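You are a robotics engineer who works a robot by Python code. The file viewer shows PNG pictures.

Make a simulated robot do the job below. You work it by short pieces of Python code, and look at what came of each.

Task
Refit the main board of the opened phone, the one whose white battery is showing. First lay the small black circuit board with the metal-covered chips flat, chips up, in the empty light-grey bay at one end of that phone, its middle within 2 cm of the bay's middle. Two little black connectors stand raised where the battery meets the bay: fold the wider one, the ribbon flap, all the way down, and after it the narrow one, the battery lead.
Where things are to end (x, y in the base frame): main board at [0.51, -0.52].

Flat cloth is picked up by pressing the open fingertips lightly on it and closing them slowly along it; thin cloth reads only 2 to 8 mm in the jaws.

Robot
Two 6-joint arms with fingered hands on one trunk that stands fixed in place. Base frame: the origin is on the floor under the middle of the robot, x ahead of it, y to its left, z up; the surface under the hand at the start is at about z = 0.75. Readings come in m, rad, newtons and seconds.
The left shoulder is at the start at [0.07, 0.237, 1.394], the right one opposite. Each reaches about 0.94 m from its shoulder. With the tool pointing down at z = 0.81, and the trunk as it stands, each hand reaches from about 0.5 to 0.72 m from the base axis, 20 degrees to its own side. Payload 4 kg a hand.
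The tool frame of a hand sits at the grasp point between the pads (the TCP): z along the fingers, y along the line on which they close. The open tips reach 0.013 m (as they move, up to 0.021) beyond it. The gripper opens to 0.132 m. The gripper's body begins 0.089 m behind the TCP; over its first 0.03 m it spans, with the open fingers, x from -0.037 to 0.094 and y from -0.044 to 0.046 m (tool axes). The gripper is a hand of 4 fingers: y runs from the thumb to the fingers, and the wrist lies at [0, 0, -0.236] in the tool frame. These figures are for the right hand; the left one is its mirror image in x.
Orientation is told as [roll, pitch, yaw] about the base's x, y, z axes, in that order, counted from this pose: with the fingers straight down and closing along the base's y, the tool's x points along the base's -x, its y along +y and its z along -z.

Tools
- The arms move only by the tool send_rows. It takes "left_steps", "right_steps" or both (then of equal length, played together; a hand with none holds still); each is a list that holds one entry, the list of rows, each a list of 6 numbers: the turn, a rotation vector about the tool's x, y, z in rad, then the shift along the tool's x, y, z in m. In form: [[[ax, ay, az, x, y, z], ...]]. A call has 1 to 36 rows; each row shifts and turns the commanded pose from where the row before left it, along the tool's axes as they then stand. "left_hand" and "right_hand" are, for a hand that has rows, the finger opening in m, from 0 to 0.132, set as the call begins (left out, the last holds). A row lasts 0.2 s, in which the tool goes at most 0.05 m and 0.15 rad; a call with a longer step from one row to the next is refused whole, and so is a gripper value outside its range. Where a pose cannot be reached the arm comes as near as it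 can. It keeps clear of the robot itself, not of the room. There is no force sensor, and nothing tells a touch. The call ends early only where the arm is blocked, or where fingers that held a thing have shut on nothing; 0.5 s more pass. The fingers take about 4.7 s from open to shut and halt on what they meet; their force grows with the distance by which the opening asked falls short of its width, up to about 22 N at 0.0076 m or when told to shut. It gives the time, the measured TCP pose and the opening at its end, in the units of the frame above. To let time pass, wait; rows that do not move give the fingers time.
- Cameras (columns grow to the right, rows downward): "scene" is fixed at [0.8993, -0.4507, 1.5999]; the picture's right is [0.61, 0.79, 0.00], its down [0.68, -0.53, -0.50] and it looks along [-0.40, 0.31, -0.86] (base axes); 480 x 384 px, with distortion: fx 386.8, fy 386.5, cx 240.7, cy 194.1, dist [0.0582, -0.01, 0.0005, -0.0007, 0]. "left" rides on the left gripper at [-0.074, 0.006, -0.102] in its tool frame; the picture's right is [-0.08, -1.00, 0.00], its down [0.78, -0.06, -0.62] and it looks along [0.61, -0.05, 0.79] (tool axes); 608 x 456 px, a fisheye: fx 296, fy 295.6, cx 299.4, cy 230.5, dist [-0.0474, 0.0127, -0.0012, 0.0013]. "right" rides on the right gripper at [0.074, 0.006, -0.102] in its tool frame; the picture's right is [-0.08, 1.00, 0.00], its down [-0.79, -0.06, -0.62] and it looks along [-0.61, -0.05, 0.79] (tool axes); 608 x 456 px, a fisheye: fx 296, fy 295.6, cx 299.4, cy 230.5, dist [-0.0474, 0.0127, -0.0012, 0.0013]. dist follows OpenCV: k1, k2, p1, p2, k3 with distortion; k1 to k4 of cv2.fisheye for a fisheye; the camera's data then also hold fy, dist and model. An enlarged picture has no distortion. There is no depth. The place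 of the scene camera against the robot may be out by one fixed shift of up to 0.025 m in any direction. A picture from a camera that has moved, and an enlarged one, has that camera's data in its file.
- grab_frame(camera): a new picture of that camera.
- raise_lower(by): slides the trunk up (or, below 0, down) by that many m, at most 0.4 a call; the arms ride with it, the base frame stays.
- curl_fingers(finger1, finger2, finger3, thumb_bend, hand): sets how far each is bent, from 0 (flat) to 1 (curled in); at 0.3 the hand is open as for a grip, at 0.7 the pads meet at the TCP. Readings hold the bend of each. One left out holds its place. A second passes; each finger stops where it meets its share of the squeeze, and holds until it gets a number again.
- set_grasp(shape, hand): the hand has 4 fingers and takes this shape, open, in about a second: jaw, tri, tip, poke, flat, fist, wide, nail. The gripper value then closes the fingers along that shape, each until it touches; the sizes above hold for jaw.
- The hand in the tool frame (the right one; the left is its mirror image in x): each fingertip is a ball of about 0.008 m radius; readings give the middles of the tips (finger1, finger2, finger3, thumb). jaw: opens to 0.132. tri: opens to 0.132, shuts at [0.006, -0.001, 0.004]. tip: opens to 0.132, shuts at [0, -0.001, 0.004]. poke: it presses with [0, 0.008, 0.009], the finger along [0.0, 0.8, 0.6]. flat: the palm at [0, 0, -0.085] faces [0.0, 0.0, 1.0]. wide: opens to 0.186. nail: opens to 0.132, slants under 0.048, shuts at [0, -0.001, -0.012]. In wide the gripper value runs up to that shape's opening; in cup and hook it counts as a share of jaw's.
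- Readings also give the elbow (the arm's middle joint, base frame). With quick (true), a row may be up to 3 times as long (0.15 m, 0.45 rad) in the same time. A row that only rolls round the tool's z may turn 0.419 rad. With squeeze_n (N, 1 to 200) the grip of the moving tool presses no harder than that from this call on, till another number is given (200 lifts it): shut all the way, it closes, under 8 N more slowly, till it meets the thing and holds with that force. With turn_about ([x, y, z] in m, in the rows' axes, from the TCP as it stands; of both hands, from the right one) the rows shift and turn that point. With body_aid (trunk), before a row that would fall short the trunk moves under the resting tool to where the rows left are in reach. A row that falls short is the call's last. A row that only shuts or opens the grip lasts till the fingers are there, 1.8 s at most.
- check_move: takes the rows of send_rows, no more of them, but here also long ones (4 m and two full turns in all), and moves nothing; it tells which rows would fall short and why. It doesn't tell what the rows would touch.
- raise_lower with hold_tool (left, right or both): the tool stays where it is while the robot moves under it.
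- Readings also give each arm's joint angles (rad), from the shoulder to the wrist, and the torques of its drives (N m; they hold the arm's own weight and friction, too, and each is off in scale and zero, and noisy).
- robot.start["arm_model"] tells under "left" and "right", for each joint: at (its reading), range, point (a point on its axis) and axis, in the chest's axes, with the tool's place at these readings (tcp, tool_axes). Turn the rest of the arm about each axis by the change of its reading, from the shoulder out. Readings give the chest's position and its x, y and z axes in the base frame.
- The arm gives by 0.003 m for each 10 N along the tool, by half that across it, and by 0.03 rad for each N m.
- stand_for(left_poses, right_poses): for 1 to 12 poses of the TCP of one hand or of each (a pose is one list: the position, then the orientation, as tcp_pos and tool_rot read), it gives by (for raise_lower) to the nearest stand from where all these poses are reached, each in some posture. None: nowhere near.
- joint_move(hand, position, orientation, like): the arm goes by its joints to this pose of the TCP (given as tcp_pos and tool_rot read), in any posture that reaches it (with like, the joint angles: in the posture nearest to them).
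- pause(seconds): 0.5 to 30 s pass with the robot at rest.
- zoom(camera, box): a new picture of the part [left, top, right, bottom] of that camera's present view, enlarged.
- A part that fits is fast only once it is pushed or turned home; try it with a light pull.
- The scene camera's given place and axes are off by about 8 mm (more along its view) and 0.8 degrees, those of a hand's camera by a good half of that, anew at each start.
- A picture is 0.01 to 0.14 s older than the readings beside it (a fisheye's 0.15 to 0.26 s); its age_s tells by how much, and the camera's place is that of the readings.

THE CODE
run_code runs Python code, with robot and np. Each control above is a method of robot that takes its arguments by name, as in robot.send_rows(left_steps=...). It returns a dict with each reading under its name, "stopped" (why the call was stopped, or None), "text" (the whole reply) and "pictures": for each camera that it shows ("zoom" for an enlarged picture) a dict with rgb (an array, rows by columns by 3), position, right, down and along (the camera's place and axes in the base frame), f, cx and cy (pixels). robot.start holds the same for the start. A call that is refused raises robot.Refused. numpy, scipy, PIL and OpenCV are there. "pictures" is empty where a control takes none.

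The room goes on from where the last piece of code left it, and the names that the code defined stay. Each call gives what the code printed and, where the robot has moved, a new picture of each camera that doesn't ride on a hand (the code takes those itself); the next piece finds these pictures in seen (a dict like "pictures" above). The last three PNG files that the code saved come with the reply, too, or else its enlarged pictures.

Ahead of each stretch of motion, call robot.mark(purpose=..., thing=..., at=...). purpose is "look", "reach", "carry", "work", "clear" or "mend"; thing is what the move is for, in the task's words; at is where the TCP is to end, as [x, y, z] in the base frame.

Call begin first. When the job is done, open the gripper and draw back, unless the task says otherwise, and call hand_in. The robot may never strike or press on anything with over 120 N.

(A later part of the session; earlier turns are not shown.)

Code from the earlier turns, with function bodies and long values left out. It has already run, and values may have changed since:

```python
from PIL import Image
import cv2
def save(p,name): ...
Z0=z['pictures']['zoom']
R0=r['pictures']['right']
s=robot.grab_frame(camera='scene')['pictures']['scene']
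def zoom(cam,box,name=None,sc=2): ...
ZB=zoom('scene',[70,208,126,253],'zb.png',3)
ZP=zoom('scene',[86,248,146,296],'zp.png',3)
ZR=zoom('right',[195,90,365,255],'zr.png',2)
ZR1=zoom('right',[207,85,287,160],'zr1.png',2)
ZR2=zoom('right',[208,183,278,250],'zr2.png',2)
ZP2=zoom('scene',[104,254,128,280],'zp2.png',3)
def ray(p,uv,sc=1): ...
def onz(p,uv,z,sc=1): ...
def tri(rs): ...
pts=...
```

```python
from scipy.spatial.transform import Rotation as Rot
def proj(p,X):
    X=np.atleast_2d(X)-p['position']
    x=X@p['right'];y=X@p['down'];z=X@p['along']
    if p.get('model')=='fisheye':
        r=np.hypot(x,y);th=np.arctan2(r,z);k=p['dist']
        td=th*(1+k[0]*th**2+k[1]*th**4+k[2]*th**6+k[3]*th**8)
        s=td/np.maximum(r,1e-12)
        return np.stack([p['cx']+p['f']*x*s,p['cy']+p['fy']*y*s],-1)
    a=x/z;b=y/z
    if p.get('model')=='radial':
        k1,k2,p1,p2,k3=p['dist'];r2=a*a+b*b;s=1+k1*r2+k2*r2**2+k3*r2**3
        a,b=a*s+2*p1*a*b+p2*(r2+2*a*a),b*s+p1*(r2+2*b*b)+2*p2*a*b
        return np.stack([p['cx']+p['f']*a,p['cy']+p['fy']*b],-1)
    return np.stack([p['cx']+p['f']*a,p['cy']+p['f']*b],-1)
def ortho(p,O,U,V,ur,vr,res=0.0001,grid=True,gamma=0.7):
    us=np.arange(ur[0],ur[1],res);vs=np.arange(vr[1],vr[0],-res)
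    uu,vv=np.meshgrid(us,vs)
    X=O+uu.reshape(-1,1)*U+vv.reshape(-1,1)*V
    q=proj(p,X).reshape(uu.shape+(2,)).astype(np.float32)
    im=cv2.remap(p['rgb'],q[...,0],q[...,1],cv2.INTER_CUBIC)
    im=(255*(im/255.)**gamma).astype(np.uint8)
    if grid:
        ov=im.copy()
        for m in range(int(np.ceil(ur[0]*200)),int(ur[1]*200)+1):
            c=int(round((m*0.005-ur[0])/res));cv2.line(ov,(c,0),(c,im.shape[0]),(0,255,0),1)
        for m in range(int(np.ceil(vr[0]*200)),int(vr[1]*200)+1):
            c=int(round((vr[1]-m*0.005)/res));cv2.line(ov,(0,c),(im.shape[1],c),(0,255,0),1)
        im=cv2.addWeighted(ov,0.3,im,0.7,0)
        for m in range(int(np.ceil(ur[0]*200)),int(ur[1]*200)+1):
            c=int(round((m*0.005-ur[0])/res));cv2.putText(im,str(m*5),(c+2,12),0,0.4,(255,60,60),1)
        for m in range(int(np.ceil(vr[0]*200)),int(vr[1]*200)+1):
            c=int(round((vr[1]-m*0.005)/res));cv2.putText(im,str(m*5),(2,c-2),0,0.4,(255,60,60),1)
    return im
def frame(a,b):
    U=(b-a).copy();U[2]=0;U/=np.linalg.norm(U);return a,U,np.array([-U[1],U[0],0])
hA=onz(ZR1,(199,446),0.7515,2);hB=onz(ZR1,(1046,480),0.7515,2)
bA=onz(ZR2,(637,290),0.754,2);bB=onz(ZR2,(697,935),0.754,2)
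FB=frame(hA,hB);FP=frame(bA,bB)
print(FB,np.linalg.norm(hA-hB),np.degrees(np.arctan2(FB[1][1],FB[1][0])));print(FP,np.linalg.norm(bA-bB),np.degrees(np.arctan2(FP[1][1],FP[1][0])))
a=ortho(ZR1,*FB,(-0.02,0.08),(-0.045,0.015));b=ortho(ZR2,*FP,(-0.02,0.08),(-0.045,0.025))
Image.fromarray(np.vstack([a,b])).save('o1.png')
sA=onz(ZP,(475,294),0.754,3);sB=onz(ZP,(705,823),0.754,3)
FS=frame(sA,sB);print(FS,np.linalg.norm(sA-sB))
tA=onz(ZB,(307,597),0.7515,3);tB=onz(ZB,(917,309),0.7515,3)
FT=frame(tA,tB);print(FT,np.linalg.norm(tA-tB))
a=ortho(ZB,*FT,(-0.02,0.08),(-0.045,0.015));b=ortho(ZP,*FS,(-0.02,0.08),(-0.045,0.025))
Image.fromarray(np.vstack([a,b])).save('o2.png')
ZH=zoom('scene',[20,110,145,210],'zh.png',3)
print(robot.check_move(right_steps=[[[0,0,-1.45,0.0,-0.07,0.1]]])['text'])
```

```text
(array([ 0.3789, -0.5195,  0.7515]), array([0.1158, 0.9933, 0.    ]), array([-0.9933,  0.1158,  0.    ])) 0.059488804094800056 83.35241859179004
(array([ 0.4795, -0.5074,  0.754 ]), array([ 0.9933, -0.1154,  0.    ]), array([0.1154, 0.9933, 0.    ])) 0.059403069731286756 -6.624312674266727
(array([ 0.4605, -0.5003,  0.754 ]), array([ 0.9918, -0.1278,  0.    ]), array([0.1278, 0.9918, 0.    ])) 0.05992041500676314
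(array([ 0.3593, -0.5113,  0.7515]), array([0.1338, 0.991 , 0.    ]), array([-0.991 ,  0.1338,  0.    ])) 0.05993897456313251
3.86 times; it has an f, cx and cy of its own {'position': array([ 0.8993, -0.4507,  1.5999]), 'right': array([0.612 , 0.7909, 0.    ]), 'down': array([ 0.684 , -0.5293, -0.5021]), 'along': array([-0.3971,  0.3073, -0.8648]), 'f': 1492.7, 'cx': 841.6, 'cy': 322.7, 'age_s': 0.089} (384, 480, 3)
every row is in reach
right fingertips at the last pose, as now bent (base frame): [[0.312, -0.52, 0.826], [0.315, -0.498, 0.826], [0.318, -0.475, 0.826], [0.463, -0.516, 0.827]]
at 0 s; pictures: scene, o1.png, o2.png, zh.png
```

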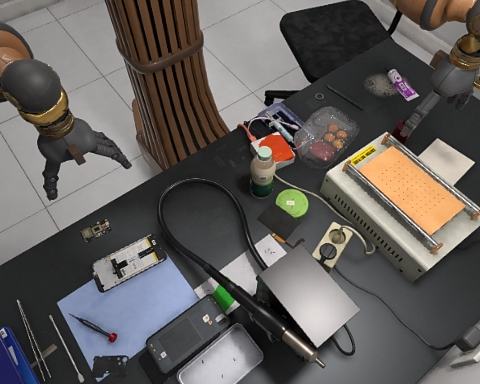

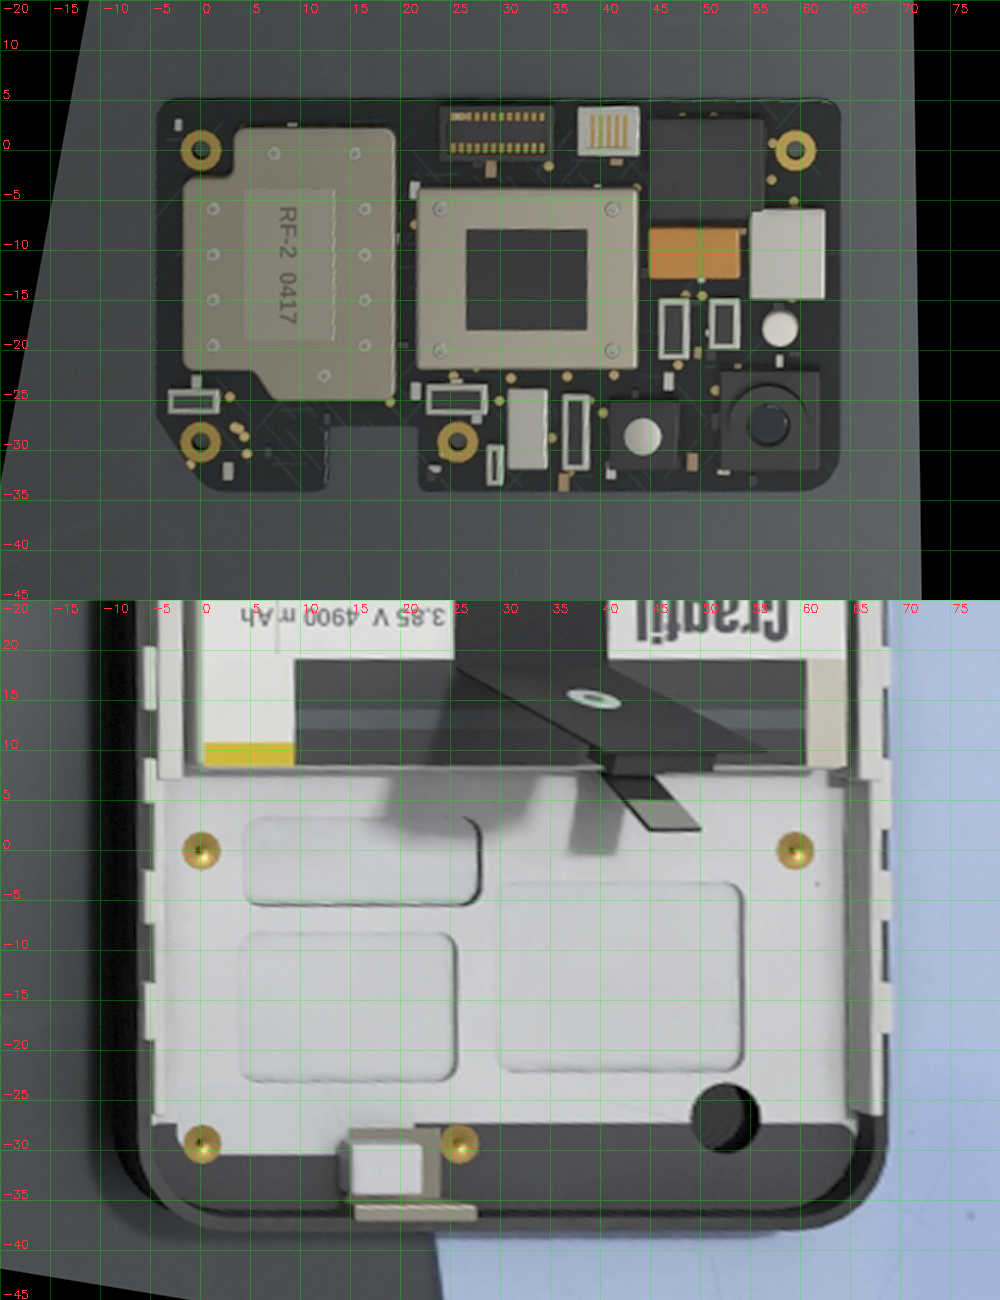

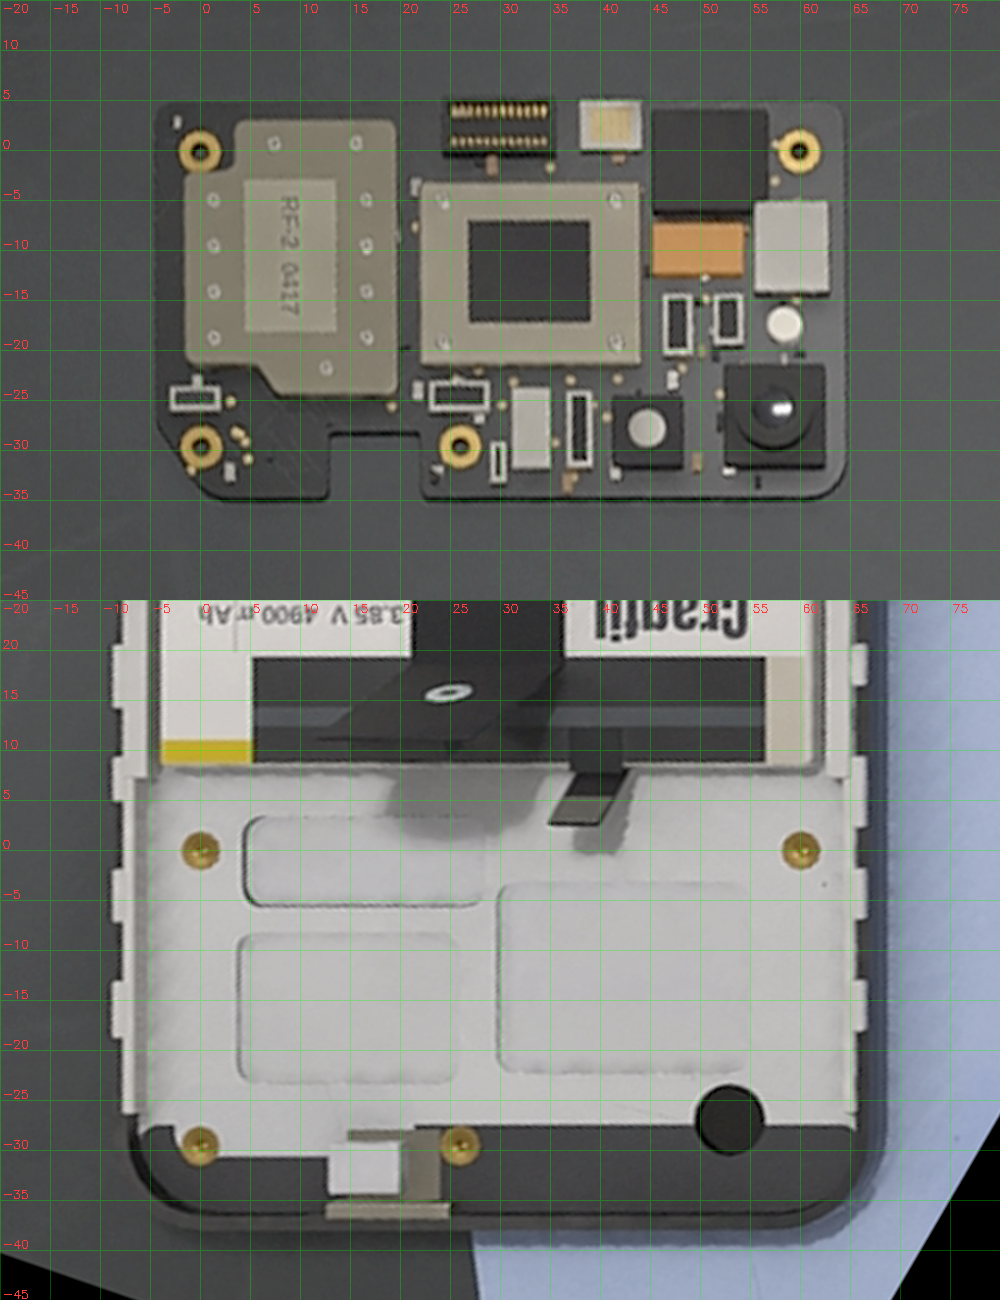

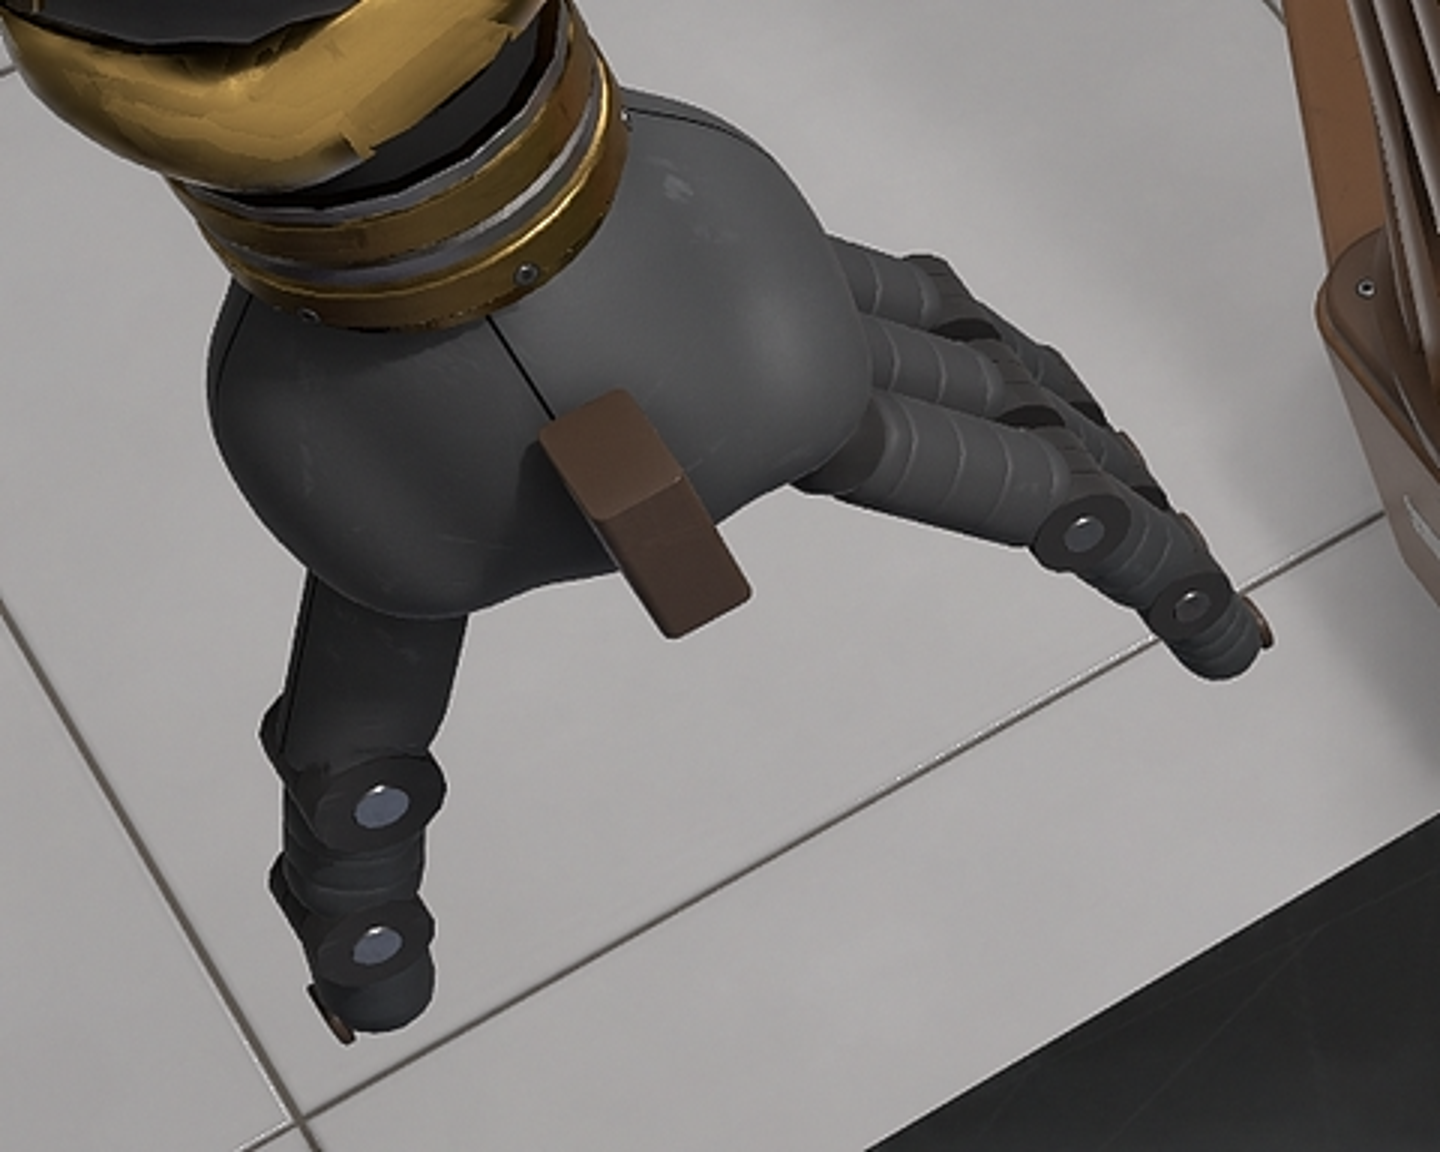

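```python
R0T=np.diag([-1.,1,-1])
def Rof(rpy): return Rot.from_euler('xyz',rpy).as_matrix()@R0T
def rpyof(R): return Rot.from_matrix(R@R0T.T).as_euler('xyz')
cmd={'p':np.array(robot.start['right_tcp_pos'],float),'R':Rof([0,0,0])}
def rows_for(poses,c=None):
    p,R=(c or cmd)['p'],(c or cmd)['R'];rows=[]
    for q,S in poses:
        rows.append([float(x) for x in list(Rot.from_matrix(R.T@S).as_rotvec())+list(R.T@(q-p))]);p,R=q,S
    return rows
def ease(t): return 0.5-0.5*np.cos(np.pi*np.clip(t,0,1))
def slerp(R,S,s): return R@Rot.from_rotvec(s*Rot.from_matrix(R.T@S).as_rotvec()).as_matrix()
def line(q,S,n,smooth=True,start=None):
    p,R=start or (cmd['p'],cmd['R']);q=np.array(q,float)
    return [(p+(q-p)*s,slerp(R,S,s)) for s in [(ease(i/n) if smooth else i/n) for i in range(1,n+1)]]
LOG=[]
def show(r):
    print('t',r['clock'],'stopped',r['stopped'])
    print(' tcp',r['right_tcp_pos'],'rot',r['right_tool_rot'],'cmd',cmd['p'],rpyof(cmd['R']))
    print(' w',r['right_gripper_width'],'bend',r['right_bend'],'tips',np.array(r['right_fingertips']).tolist())
    print(' q',r['right_joint angles'],'tq',r['right_joint torques'],'chest',r['chest position'])
def go(poses,**kw):
    global last
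    r=robot.send_rows(right_steps=[rows_for(poses)],**kw)
    cmd['p'],cmd['R']=poses[-1]
    last=r;LOG.append((dict(cmd),r));show(r);return r
VIEWS=[dict(cmd=dict(cmd),read=robot.start,pics={'R0':R0,'ZR':ZR,'ZR1':ZR1,'ZR2':ZR2})]
G=FB[0]+0.0085*FB[1]-0.0147*FB[2]
yawG=np.radians(83.1)
pre=np.array([G[0],G[1],0.805])
poses=line(pre,Rof([0,0,yawG]),16)
print(robot.check_move(right_steps=[rows_for(poses)])['text'])
print(robot.stand_for(right_poses=[[G[0],G[1],0.75,0,0,yawG],[0.486,-0.523,0.76,0,0,-0.12],[0.52,-0.51,0.76,0,0,-0.12]])['text'])
robot.mark(purpose='reach',thing='main board',at=[float(G[0]),float(G[1]),0.753])
r=robot.set_grasp(shape='nail',hand='right');show(r)
r=go(poses,right_hand=0.048)
print(r['text']);print(r['pictures'].keys())
R1=robot.grab_frame(camera='right')['pictures']['right']
Image.fromarray(R1['rgb']).resize((1216,912),Image.BICUBIC).save('r1.png')
ZS1=zoom('scene',[30,170,140,258],'zs1.png',3)
```

```text
every row is in reach
right fingertips at the last pose, as now bent (base frame): [[0.317, -0.526, 0.8], [0.32, -0.503, 0.8], [0.323, -0.481, 0.8], [0.468, -0.521, 0.801]]
by: -0.2
t 0.9 stopped None
 tcp [0.3896, -0.4369, 0.9309] rot [0.0, -0.001, 0.001] cmd [ 0.3896 -0.4369  0.9309] [0. 0. 0.]
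 w 0.1321 bend [0.06, 0.3, 0.06, 0.25] tips [[0.023, 0.0985, -0.0099], [0.0002, 0.0742, 0.0053], [-0.0236, 0.0986, -0.0091], [-0.0004, -0.0755, 0.004]]
 q [-0.204, 0.906, 0.0, 1.97, -2.26, 1.62, 1.883] tq [5.09, 11.01, -0.29, 7.5, -0.07, 0.06, 0.03] chest [0.0003, -0.0012, 1.3937]
t 4.5 stopped None
 tcp [0.3945, -0.5123, 0.804] rot [-0.004, 0.0, 1.448] cmd [ 0.3945 -0.5128  0.805 ] [0.     0.     1.4504]
 w 0.0489 bend [0.03, 0.59, 0.03, 0.42] tips [[0.0231, 0.1009, -0.0098], [-0.0005, 0.032, -0.0112], [-0.0232, 0.1004, -0.0099], [0.0, -0.0336, -0.013]]
 q [-0.145, 0.738, 0.0, 1.513, -2.398, 1.379, 0.084] tq [4.99, 12.02, -0.14, 8.16, -0.25, 0.04, 0.07] chest [0.0003, -0.0012, 1.3937]
clock: 4.5
left_tcp_pos: [0.6988, 0.2352, 0.9304]
left_tool_rot: [-0.001, -0.001, 0.002]
left_gripper_width: 0.1317
left_shape: jaw
left_bend: [0.3, 0.3, 0.3, 0.3]
left_fingertips: [[-0.0233, 0.074, 0.0049], [-0.0003, 0.074, 0.0061], [0.0232, 0.0747, 0.0049], [0.0002, -0.0762, 0.0035]]
left_joint angles: [0.833, 0.0, 0.0, 0.801, 0.0, -1.635, 1.571]
left_joint torques: [17.36, 0.49, -0.73, 10.6, 0.07, 0.03, -0.1]
left_elbow: [0.3573, 0.2387, 1.1772]
right_tcp_pos: [0.3945, -0.5123, 0.804]
right_tool_rot: [-0.004, 0.0, 1.448]
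right_gripper_width: 0.0489
right_shape: nail
right_bend: [0.03, 0.59, 0.03, 0.42]
right_fingertips: [[0.0231, 0.1009, -0.0098], [-0.0005, 0.032, -0.0112], [-0.0232, 0.1004, -0.0099], [0.0, -0.0336, -0.013]]
right_joint angles: [-0.145, 0.738, 0.0, 1.513, -2.398, 1.379, 0.084]
right_joint torques: [4.99, 12.02, -0.14, 8.16, -0.25, 0.04, 0.07]
right_elbow: [0.0622, -0.474, 1.124]
right joints allow a turn about the tool's z of: [2.793, -2.967]
trunk travel left (down, up): [-0.877, 0.063]
chest position: [0.0003, -0.0012, 1.3937]
chest axes: [[1.0, -0.0003, -0.0003], [0.0003, 1.0, 0.0001], [0.0003, -0.0001, 1.0]]
dict_keys([])
4.39 times; it has an f, cx and cy of its own {'position': array([ 0.8993, -0.4507,  1.5999]), 'right': array([0.612 , 0.7909, 0.    ]), 'down': array([ 0.684 , -0.5293, -0.5021]), 'along': array([-0.3971,  0.3073, -0.8648]), 'f': 1696.2, 'cx': 913.6, 'cy': 105.3, 'age_s': 0.034} (384, 480, 3)
at 4 s; pictures: scene, r1.png, zs1.png
```

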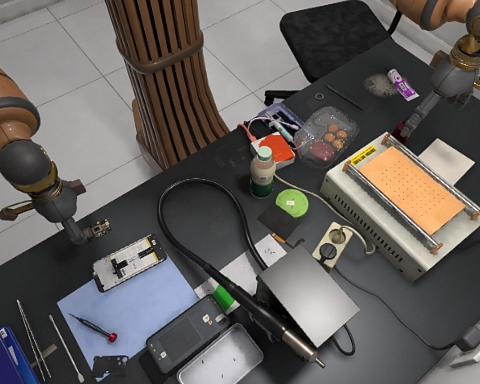

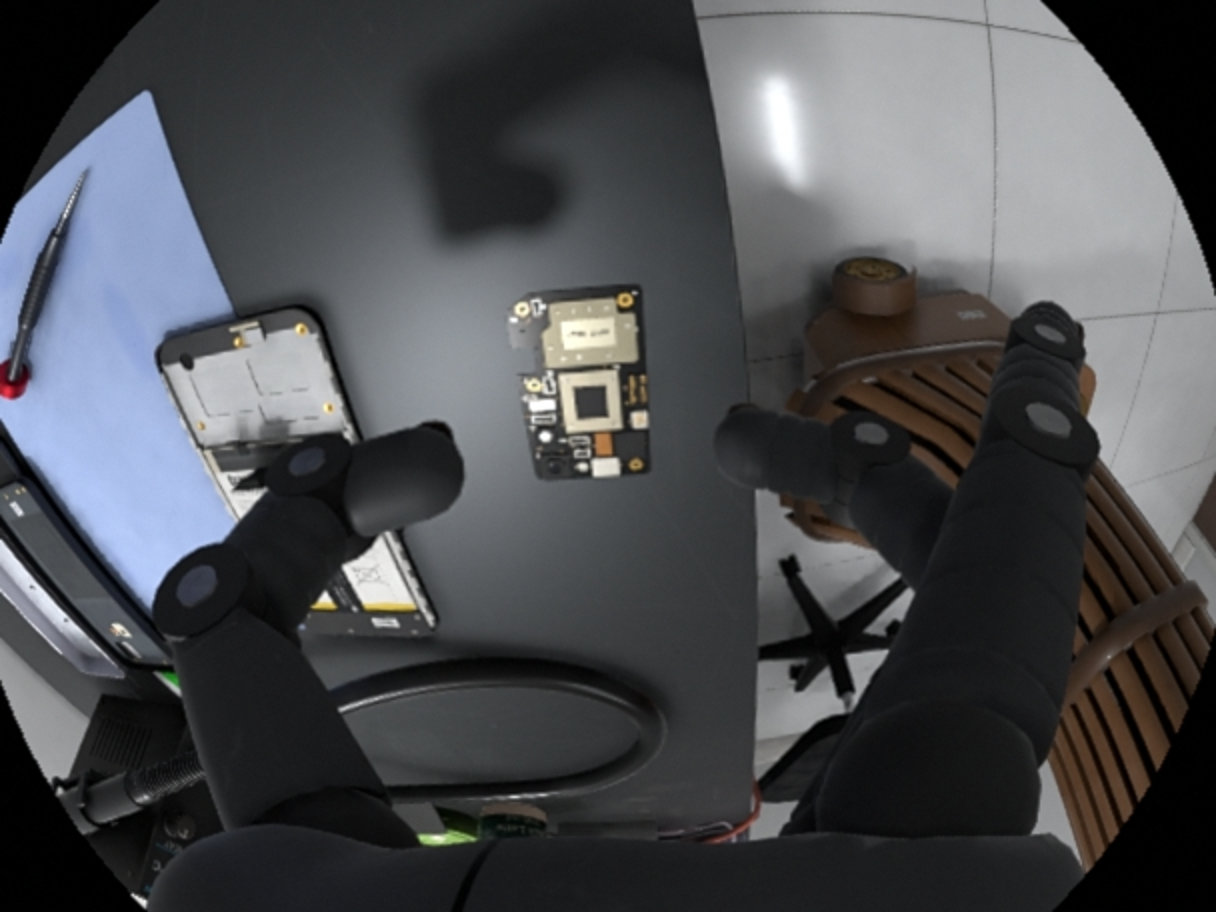

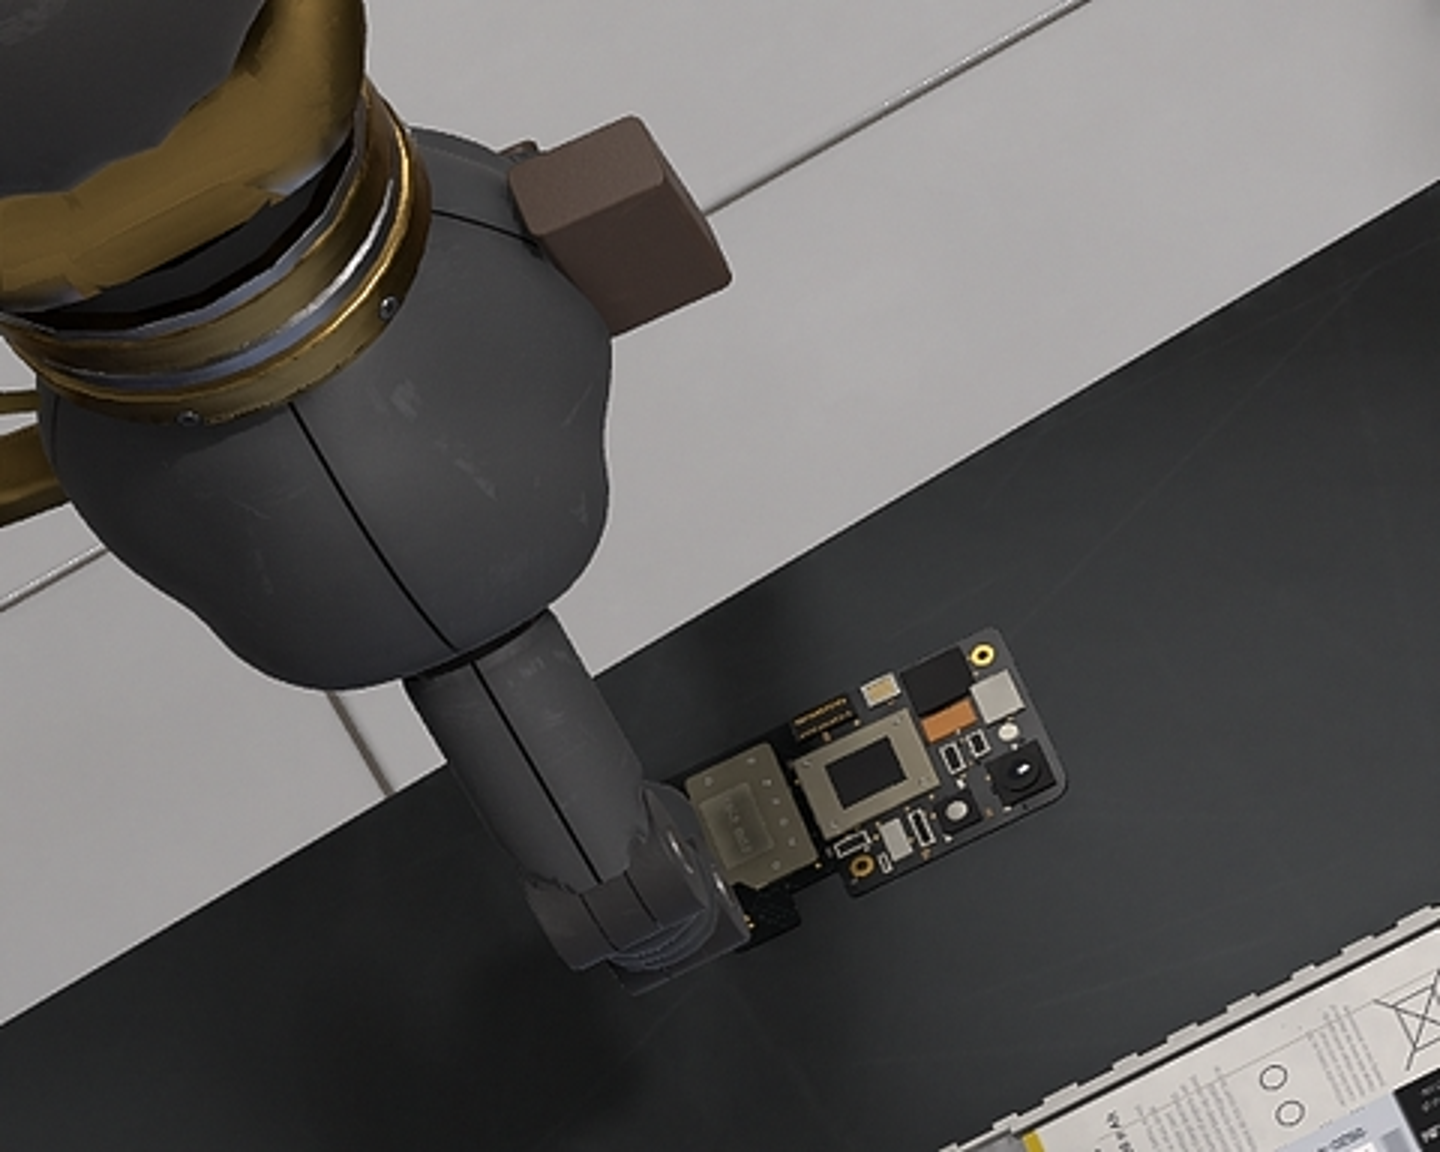

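```python
A1=zoom('right',[235,135,345,245],'a1.png',2)
A2=zoom('right',[70,145,190,260],'a2.png',2)
A3=zoom('right',[170,120,420,330],'a3.png',2)
VIEWS.append(dict(cmd=dict(cmd),read=last,pics={'R1':R1,'A1':A1,'A2':A2,'A3':A3}))
for q,y in [([G[0],G[1],0.745],yawG),([0.486,-0.523,0.755],-0.12),([0.52,-0.51,0.755],-0.12)]:
    print(robot.check_move(right_steps=[rows_for([(np.array(q),Rof([0,0,y]))])])['text'])
    print(robot.stand_for(right_poses=[list(map(float,q))+[0,0,float(y)]])['text'])
L0=robot.grab_frame(camera='left')['pictures']['left']
```

```text
5.22 times; it has an f, cx and cy of its own {'position': array([ 0.3796, -0.585 ,  0.9053]), 'right': array([-0.9799,  0.1996, -0.0035]), 'down': array([0.1551, 0.7729, 0.6154]), 'along': array([ 0.1256,  0.6024, -0.7882]), 'f': 1545.2, 'cx': 357.2, 'cy': 530.2, 'age_s': 0.23} (608, 608, 3)
3.04 times; it has an f, cx and cy of its own {'position': array([ 0.3796, -0.585 ,  0.9053]), 'right': array([-0.9799,  0.1996, -0.0035]), 'down': array([0.1551, 0.7729, 0.6154]), 'along': array([ 0.1256,  0.6024, -0.7882]), 'f': 898.7, 'cx': 959.8, 'cy': 423.9, 'age_s': 0.23} (608, 608, 3)
2.13 times; it has an f, cx and cy of its own {'position': array([ 0.3796, -0.585 ,  0.9053]), 'right': array([-0.9799,  0.1996, -0.0035]), 'down': array([0.1551, 0.7729, 0.6154]), 'along': array([ 0.1256,  0.6024, -0.7882]), 'f': 630.3, 'cx': 316.3, 'cy': 318.7, 'age_s': 0.23} (608, 608, 3)
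every row is in reach
right fingertips at the last pose, as now bent (base frame): [[0.291, -0.523, 0.755], [0.362, -0.508, 0.756], [0.297, -0.477, 0.755], [0.427, -0.516, 0.757]]
by: -0.1
every row is in reach
right fingertips at the last pose, as now bent (base frame): [[0.474, -0.421, 0.765], [0.489, -0.491, 0.766], [0.52, -0.426, 0.765], [0.481, -0.556, 0.767]]
by: -0.2
every row is in reach
right fingertips at the last pose, as now bent (base frame): [[0.508, -0.408, 0.765], [0.523, -0.478, 0.766], [0.554, -0.413, 0.765], [0.515, -0.543, 0.767]]
by: -0.2
at 4 s; pictures: scene, a1.png, a2.png, a3.png
```

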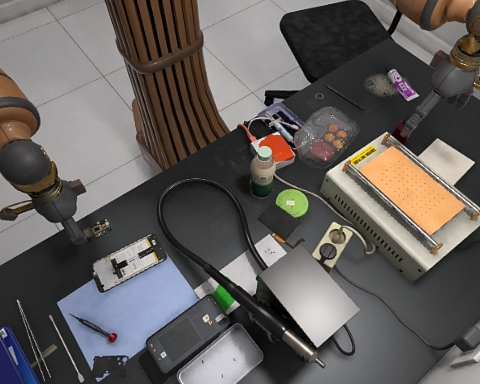

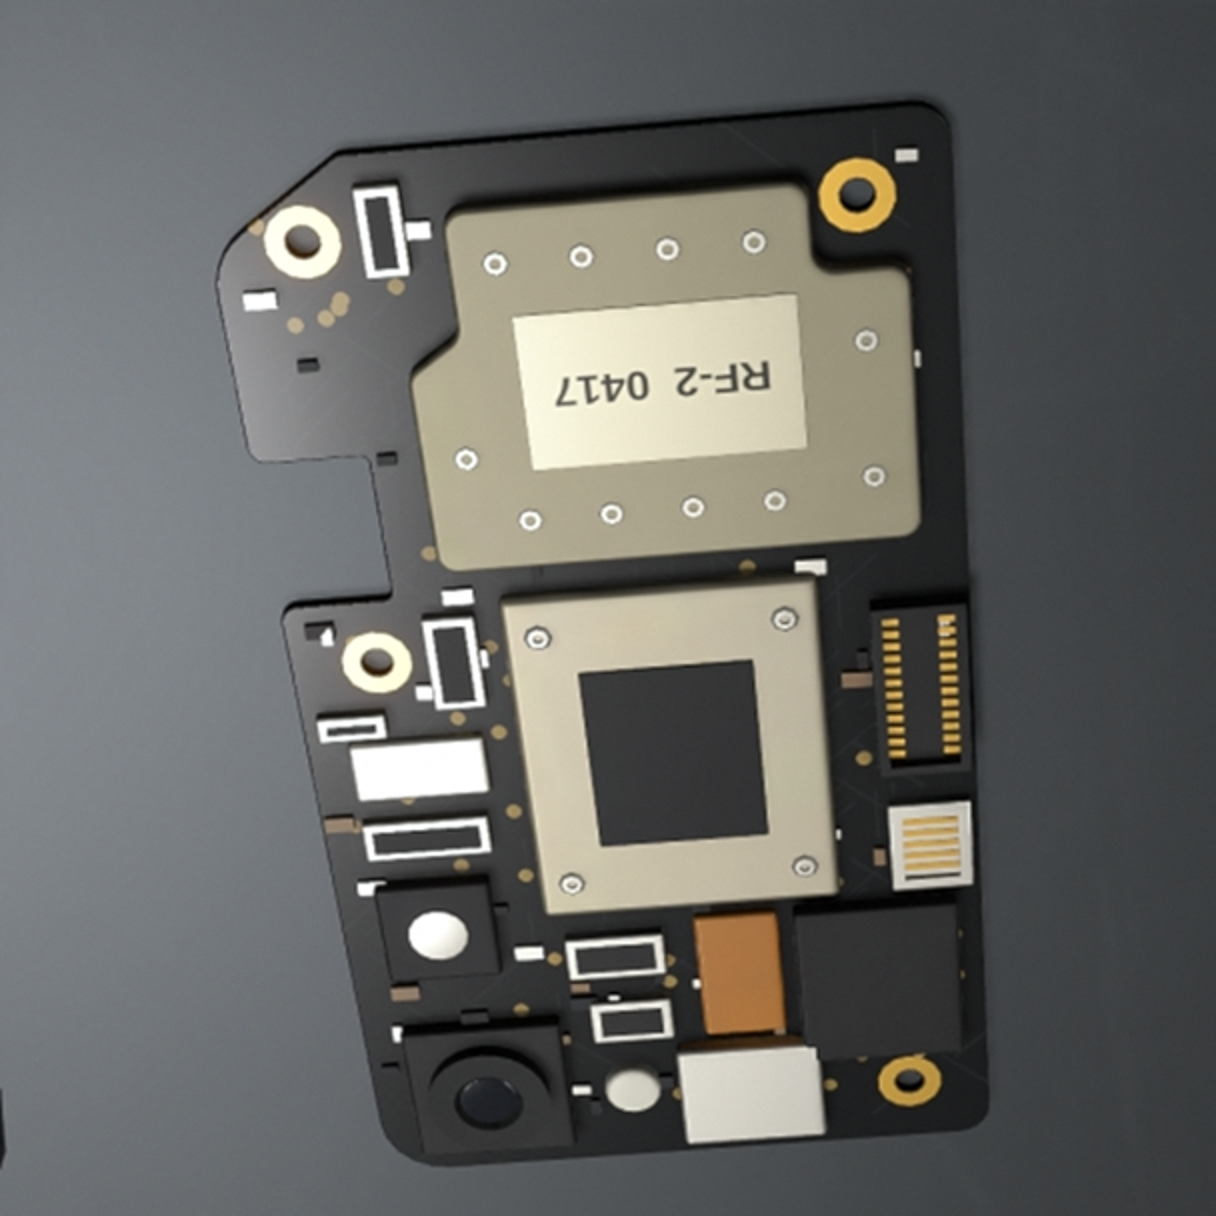

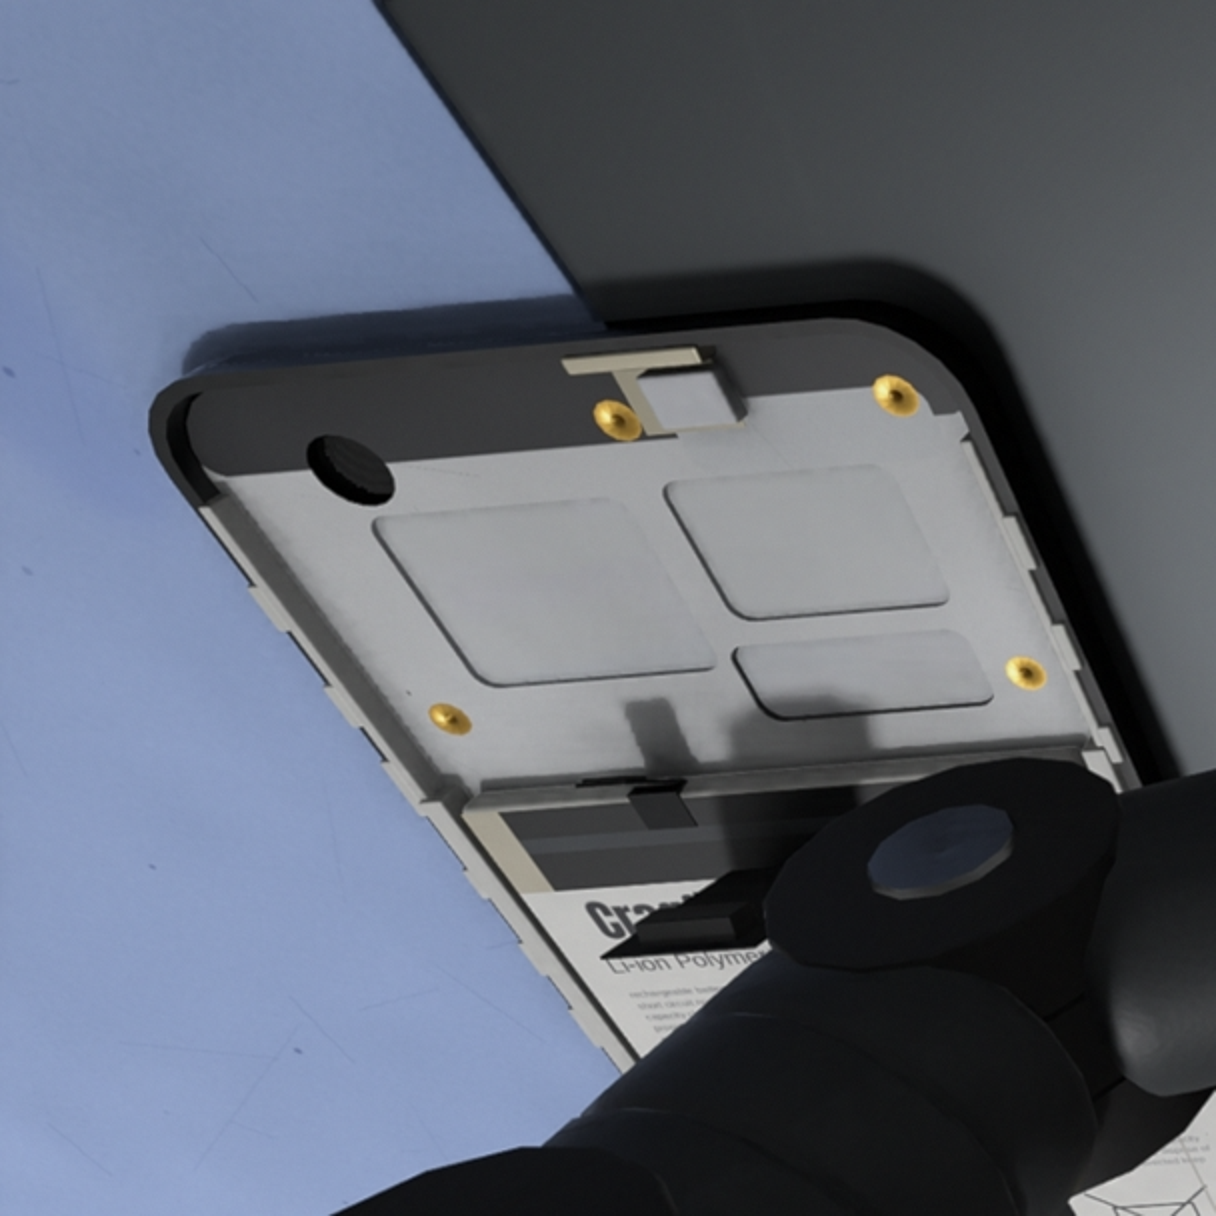

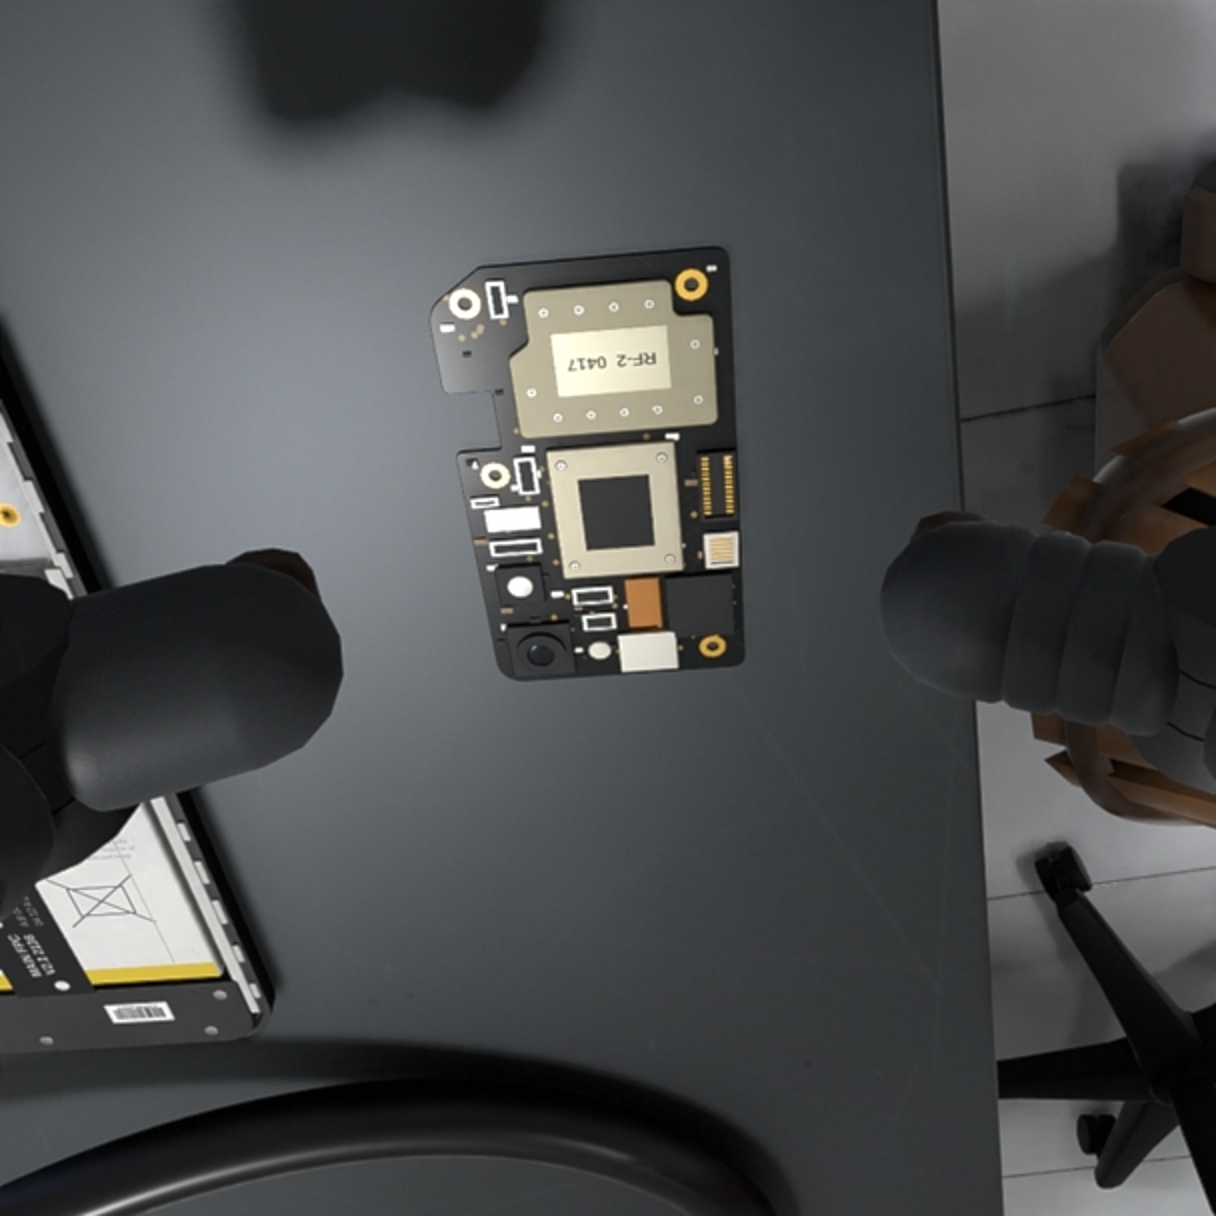

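```python
from scipy.optimize import least_squares
OBS=[] # (view, name, camera-frame unit ray, sigma rad)
def camray(p,uv,sc):
    o,d=ray(p,uv,sc);return np.array([d@p['right'],d@p['down'],d@p['along']])
def add(view,p,sc,d,sig=0.7):
    for k,uv in d.items():
        u=(uv[0]+0.5)/sc-0.5; v=(uv[1]+0.5)/sc-0.5
        c=np.array([(u-p['cx'])/p['f'],(v-p['cy'])/p['f'],1]);OBS.append((view,k,c/np.linalg.norm(c),max(sig/p['f'],0.00025)))
for k,v in pts.items():
    add('s',v[0][0],v[0][2],{k:v[0][1]});add(0,v[1][0],v[1][2],{k:v[1][1]})
add(1,A1,2,{'hA':(857,194),'hB':(910,1080),'hC':(302,241),'hD':(377,662)})
add(1,A2,2,{'bA':(1026,672),'bB':(450,718),'bC':(896,395),'bD':(618,420),'beige':(553,891),'flapT2':(601,958),'leadT2':(577,785)})
add(1,A3,2,{'e1':(220,995),'e2':(211,1030),'e3':(46,1041),'e4':(62,986)})
add(0,ZR,2,{'e1':(1010,842),'e2':(1070,868),'e3':(1043,1018),'e4':(959,974)})
add('s',Z0,1,{'e1':(331.5,129),'e2':(346,123),'e3':(373,167),'e4':(339.7,168.6)},1.0)
add(1,A1,2,{'c1':(752,660),'c2':(768,833),'c3':(600,846),'c4':(579,673),'r1':(866,340),'r2':(466,459)})
add(0,ZR1,2,{'c1':(589,578),'c2':(758,584),'c3':(766,728),'c4':(601,722),'r1':(305,455),'r2':(414,776)})
add('s',ZB,3,{'c1':(607,526),'c2':(732,467),'c3':(769,551),'c4':(645,611),'r1':(381,554),'r2':(514,719)})
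def camof(p): return np.array(p['position']),np.stack([p['right'],p['down'],p['along']],1)
def orth(M):
    u,_,v=np.linalg.svd(M);return u@v
SC=camof(s);SC=(SC[0],orth(SC[1]))
ms=[]
for V in VIEWS:
    o,C=camof(list(V['pics'].values())[0]);R=Rof(V['read']['right_tool_rot']);ms.append((R.T@(o-V['read']['right_tcp_pos']),R.T@C));print(ms[-1][0])
MT=(np.mean([m[0] for m in ms],0),orth(np.mean([m[1] for m in ms],0)))
def ballfit(p,uvs,sc):
    D=np.array([camray(p,uv,sc) for uv in uvs]);n=np.linalg.lstsq(D,np.ones(len(D)),rcond=None)[0]
    return n/np.linalg.norm(n),np.arccos(1/np.linalg.norm(n))
bf=ballfit(A3,[(915,540),(893,566),(881,600),(885,635),(900,664),(925,686),(955,698),(960,522)],2)
bt=ballfit(A3,[(280,573),(318,598),(340,637),(342,678),(328,715),(302,748),(262,771),(230,563)],2)
tips=np.array(last['right_fingertips'])
for b,t in((bf,tips[1]),(bt,tips[3])):
    c=MT[1].T@(t-MT[0]);print(b[0],c/np.linalg.norm(c),'radius',np.sin(b[1])*np.linalg.norm(c),'seen at',MT[0]+MT[1]@b[0]*np.linalg.norm(c),t)
TOOLOBS=[(bf[0],np.array([0,0.0322,-0.0115])),(bt[0],np.array([0,-0.0338,-0.0127]))]
def BA(verbose=True,flat=(('hA','hB','hC','hD'),)):
    names=sorted({o[1] for o in OBS});nv=len(VIEWS)
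    base=[]
    for V in VIEWS:
        o,C=camof(list(V['pics'].values())[0]);R=orth(C)@MT[1].T;base.append((o-R@MT[0],R))
    def unpack(x):
        sc=(SC[0]+x[0:3],SC[1]@Rot.from_rotvec(x[3:6]).as_matrix())
        mt=(MT[0]+x[6:9],MT[1]@Rot.from_rotvec(x[9:12]).as_matrix())
        cams={'s':sc};tools={}
        for i in range(nv):
            d=x[12+6*i:18+6*i];p=base[i][0]+d[:3];R=Rot.from_rotvec(d[3:]).as_matrix()@base[i][1]
            tools[i]=(p,R);cams[i]=(p+R@mt[0],R@mt[1])
        P=dict(zip(names,x[12+6*nv:].reshape(-1,3)))
        return cams,tools,mt,P
    x0=np.zeros(12+6*nv+3*len(names));cams,_,_,_=unpack(x0)
    for j,n in enumerate(names):
        x0[12+6*nv+3*j:15+6*nv+3*j]=tri([(cams[v][0],cams[v][1]@d) for v,k,d,_ in OBS if k==n])[0]
    def res(x):
        cams,tools,mt,P=unpack(x);r=[]
        for v,k,d,sg in OBS:
            c=cams[v][1].T@(P[k]-cams[v][0]);r+=list((c/np.linalg.norm(c)-d)/sg)
        for d,t in TOOLOBS:
            c=mt[1].T@(t-mt[0]);r+=list((c/np.linalg.norm(c)-d)/0.005)
        r+=list(x[0:3]/0.015)+list(x[3:6]/0.01)+list(x[6:9]/0.003)+list(x[9:12]/0.006)
        for i in range(nv): r+=list(x[12+6*i:15+6*i]/0.0005)+list(x[15+6*i:18+6*i]/0.0015)
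        for f in flat:
            zs=np.array([P[k][2] for k in f]);r+=list((zs-zs.mean())/0.0001)
        return np.array(r)
    S=least_squares(res,x0,x_scale=0.001,loss='soft_l1',f_scale=2)
    cams,tools,mt,P=unpack(S.x);sd=np.sqrt(np.diag(np.linalg.inv(S.jac.T@S.jac)))
    if verbose:
        print('cost',S.cost,'scene',S.x[:6],'mount',S.x[6:12],'sd',sd[6:12])
        for i in range(nv):print(i,S.x[12+6*i:18+6*i])
        for j,n in enumerate(names):print(n,P[n],sd[12+6*nv+3*j:15+6*nv+3*j])
        rr=np.linalg.norm(S.fun[:3*len(OBS)].reshape(-1,3),axis=1)
        print([(o[0],o[1],round(float(e),1)) for o,e in zip(OBS,rr) if e>2])
    return cams,tools,mt,P
cams,tools,mt,P=BA()
```

```text
[ 0.0731  0.0043 -0.1022]
[ 0.074   0.0055 -0.1013]
[ 0.2593 -0.0214  0.9656] [0.273  0.0072 0.962 ] radius 0.008292957618708042 seen at [ 0.0021  0.0306 -0.0088] [-0.0005  0.032  -0.0112]
[-0.301   0.0223  0.9534] [-0.2688  0.0466  0.9621] radius 0.009670692413907245 seen at [ 0.0033 -0.0373 -0.012 ] [ 0.     -0.0336 -0.013 ]
cost 19.343868345962363 scene [ 0.0098 -0.0068  0.0014 -0.0058  0.0074 -0.0147] mount [-0.0034  0.002   0.0005 -0.0058  0.0027  0.0078] sd [0.0008 0.0007 0.0009 0.0023 0.0037 0.0045]
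0 [-0.0003 -0.0001 -0.     -0.0005  0.      0.0006]
1 [ 0.0003  0.0002  0.      0.0004  0.0008 -0.0009]
bA [ 0.4842 -0.5045  0.7539] [0.0007 0.0007 0.0012]
bB [ 0.5432 -0.5116  0.7542] [0.0009 0.0009 0.0013]
bC [ 0.4806 -0.5336  0.7539] [0.0007 0.0007 0.0012]
bD [ 0.5063 -0.5367  0.7541] [0.0008 0.0008 0.0013]
beige [ 0.5437 -0.492   0.758 ] [0.0009 0.0009 0.0013]
c1 [ 0.3944 -0.4906  0.7513] [0.0005 0.0006 0.0011]
c2 [ 0.3959 -0.4787  0.7512] [0.0005 0.0006 0.0011]
c3 [ 0.4059 -0.4799  0.7514] [0.0005 0.0006 0.0011]
c4 [ 0.4044 -0.4919  0.7514] [0.0005 0.0006 0.0011]
e1 [ 0.4968 -0.3987  0.7574] [0.0009 0.0008 0.0013]
e2 [ 0.5024 -0.3887  0.7583] [0.001  0.0009 0.0013]
e3 [ 0.5356 -0.3926  0.7583] [0.0011 0.001  0.0013]
e4 [ 0.5241 -0.4082  0.7582] [0.001  0.0009 0.0013]
flapT1 [ 0.5081 -0.4938  0.7769] [0.0008 0.0007 0.0012]
flapT2 [ 0.5231 -0.4956  0.7774] [0.0008 0.0008 0.0012]
hA [ 0.3836 -0.5164  0.7502] [0.0006 0.0006 0.0011]
hB [ 0.3908 -0.4573  0.7501] [0.0006 0.0006 0.0011]
hC [ 0.4127 -0.5199  0.7502] [0.0006 0.0006 0.0011]
hD [ 0.4158 -0.4943  0.7502] [0.0005 0.0006 0.0011]
hinge1 [ 0.509  -0.4878  0.758 ] [0.0008 0.0007 0.0013]
hinge2 [ 0.5242 -0.4896  0.758 ] [0.0008 0.0008 0.0013]
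lab1 [ 0.5114 -0.4685  0.7581] [0.0008 0.0008 0.0012]
leadT1 [ 0.5225 -0.5055  0.7626] [0.0008 0.0008 0.0013]
leadT2 [ 0.5277 -0.5061  0.7626] [0.0009 0.0008 0.0013]
r1 [ 0.3846 -0.5088  0.7514] [0.0006 0.0006 0.0011]
r2 [ 0.4072 -0.5064  0.7515] [0.0006 0.0006 0.0012]
ring [ 0.5161 -0.4914  0.7662] [0.0008 0.0008 0.0012]
yel [ 0.4832 -0.4953  0.7579] [0.0007 0.0007 0.0012]
yel2 [ 0.4923 -0.494   0.7578] [0.0007 0.0007 0.0012]
[('s', 'e1', 3.0), ('s', 'e2', 3.3)]
at 4 s; pictures: none, as the robot has not moved
```

```python
FB=frame(P['hA'],P['hB']);FP=frame(P['bA'],P['bB'])
yawG=np.arctan2(FB[1][1],FB[1][0]);print(np.degrees(yawG),np.degrees(np.arctan2(FP[1][1],FP[1][0])))
G=FB[0]+0.009*FB[1]+(-0.0147+0.0005)*FB[2]
print(G,tools[1][0]-cmd['p'])
off=tools[1][0]-cmd['p']
tgt=np.array([G[0]-0.5*off[0],G[1]-0.5*off[1],0.7545])
r=go(line(tgt,Rof([0,0,yawG]),8))
def snap(boxes,sc=2):
    pics={'R':robot.grab_frame(camera='right')['pictures']['right']}
    for n,b in boxes.items(): pics[n]=zoom('right',b,n+'.png',sc)
    return dict(cmd=dict(cmd),read=last,pics=pics)
V2=snap({'b1':[170,130,420,340],'b2':[225,170,365,310]})
ZS2=zoom('scene',[50,195,130,259],'zs2.png',3)
```

```text
83.07019981595806 -6.867464074447439
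[ 0.3988 -0.5092  0.7502] [-0.0003  0.0003 -0.0014]
t 6.6 stopped None
 tcp [0.3958, -0.5098, 0.7528] rot [-0.002, -0.001, 1.446] cmd [ 0.399  -0.5093  0.7545] [0.     0.     1.4498]
 w 0.0489 bend [0.03, 0.59, 0.03, 0.42] tips [[0.0231, 0.1009, -0.0098], [-0.0005, 0.032, -0.0112], [-0.0232, 0.1004, -0.0099], [0.0, -0.0336, -0.013]]
 q [-0.08, 0.628, 0.0, 1.347, -2.489, 1.309, -0.012] tq [5.92, 10.19, -0.26, 8.37, -0.26, 0.06, -0.01] chest [0.0018, -0.0006, 1.3946]
2.13 times; it has an f, cx and cy of its own {'position': array([ 0.3816, -0.5836,  0.8548]), 'right': array([-0.9798,  0.1998, -0.0005]), 'down': array([0.1569, 0.7711, 0.617 ]), 'along': array([ 0.1237,  0.6046, -0.7869]), 'f': 630.9, 'cx': 316.3, 'cy': 291.6, 'age_s': 0.247} (608, 608, 3)
4.12 times; it has an f, cx and cy of its own {'position': array([ 0.3816, -0.5836,  0.8548]), 'right': array([-0.9798,  0.1998, -0.0005]), 'down': array([0.1569, 0.7711, 0.617 ]), 'along': array([ 0.1237,  0.6046, -0.7869]), 'f': 1221.0, 'cx': 323.8, 'cy': 260.5, 'age_s': 0.247} (608, 608, 3)
6.04 times; it has an f, cx and cy of its own {'position': array([ 0.8993, -0.4507,  1.5999]), 'right': array([0.612 , 0.7909, 0.    ]), 'down': array([ 0.684 , -0.5293, -0.5021]), 'along': array([-0.3971,  0.3073, -0.8648]), 'f': 2335.0, 'cx': 1139.2, 'cy': -5.4, 'age_s': 0.085} (384, 480, 3)
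at 7 s; pictures: scene, b1.png, b2.png, zs2.png
```

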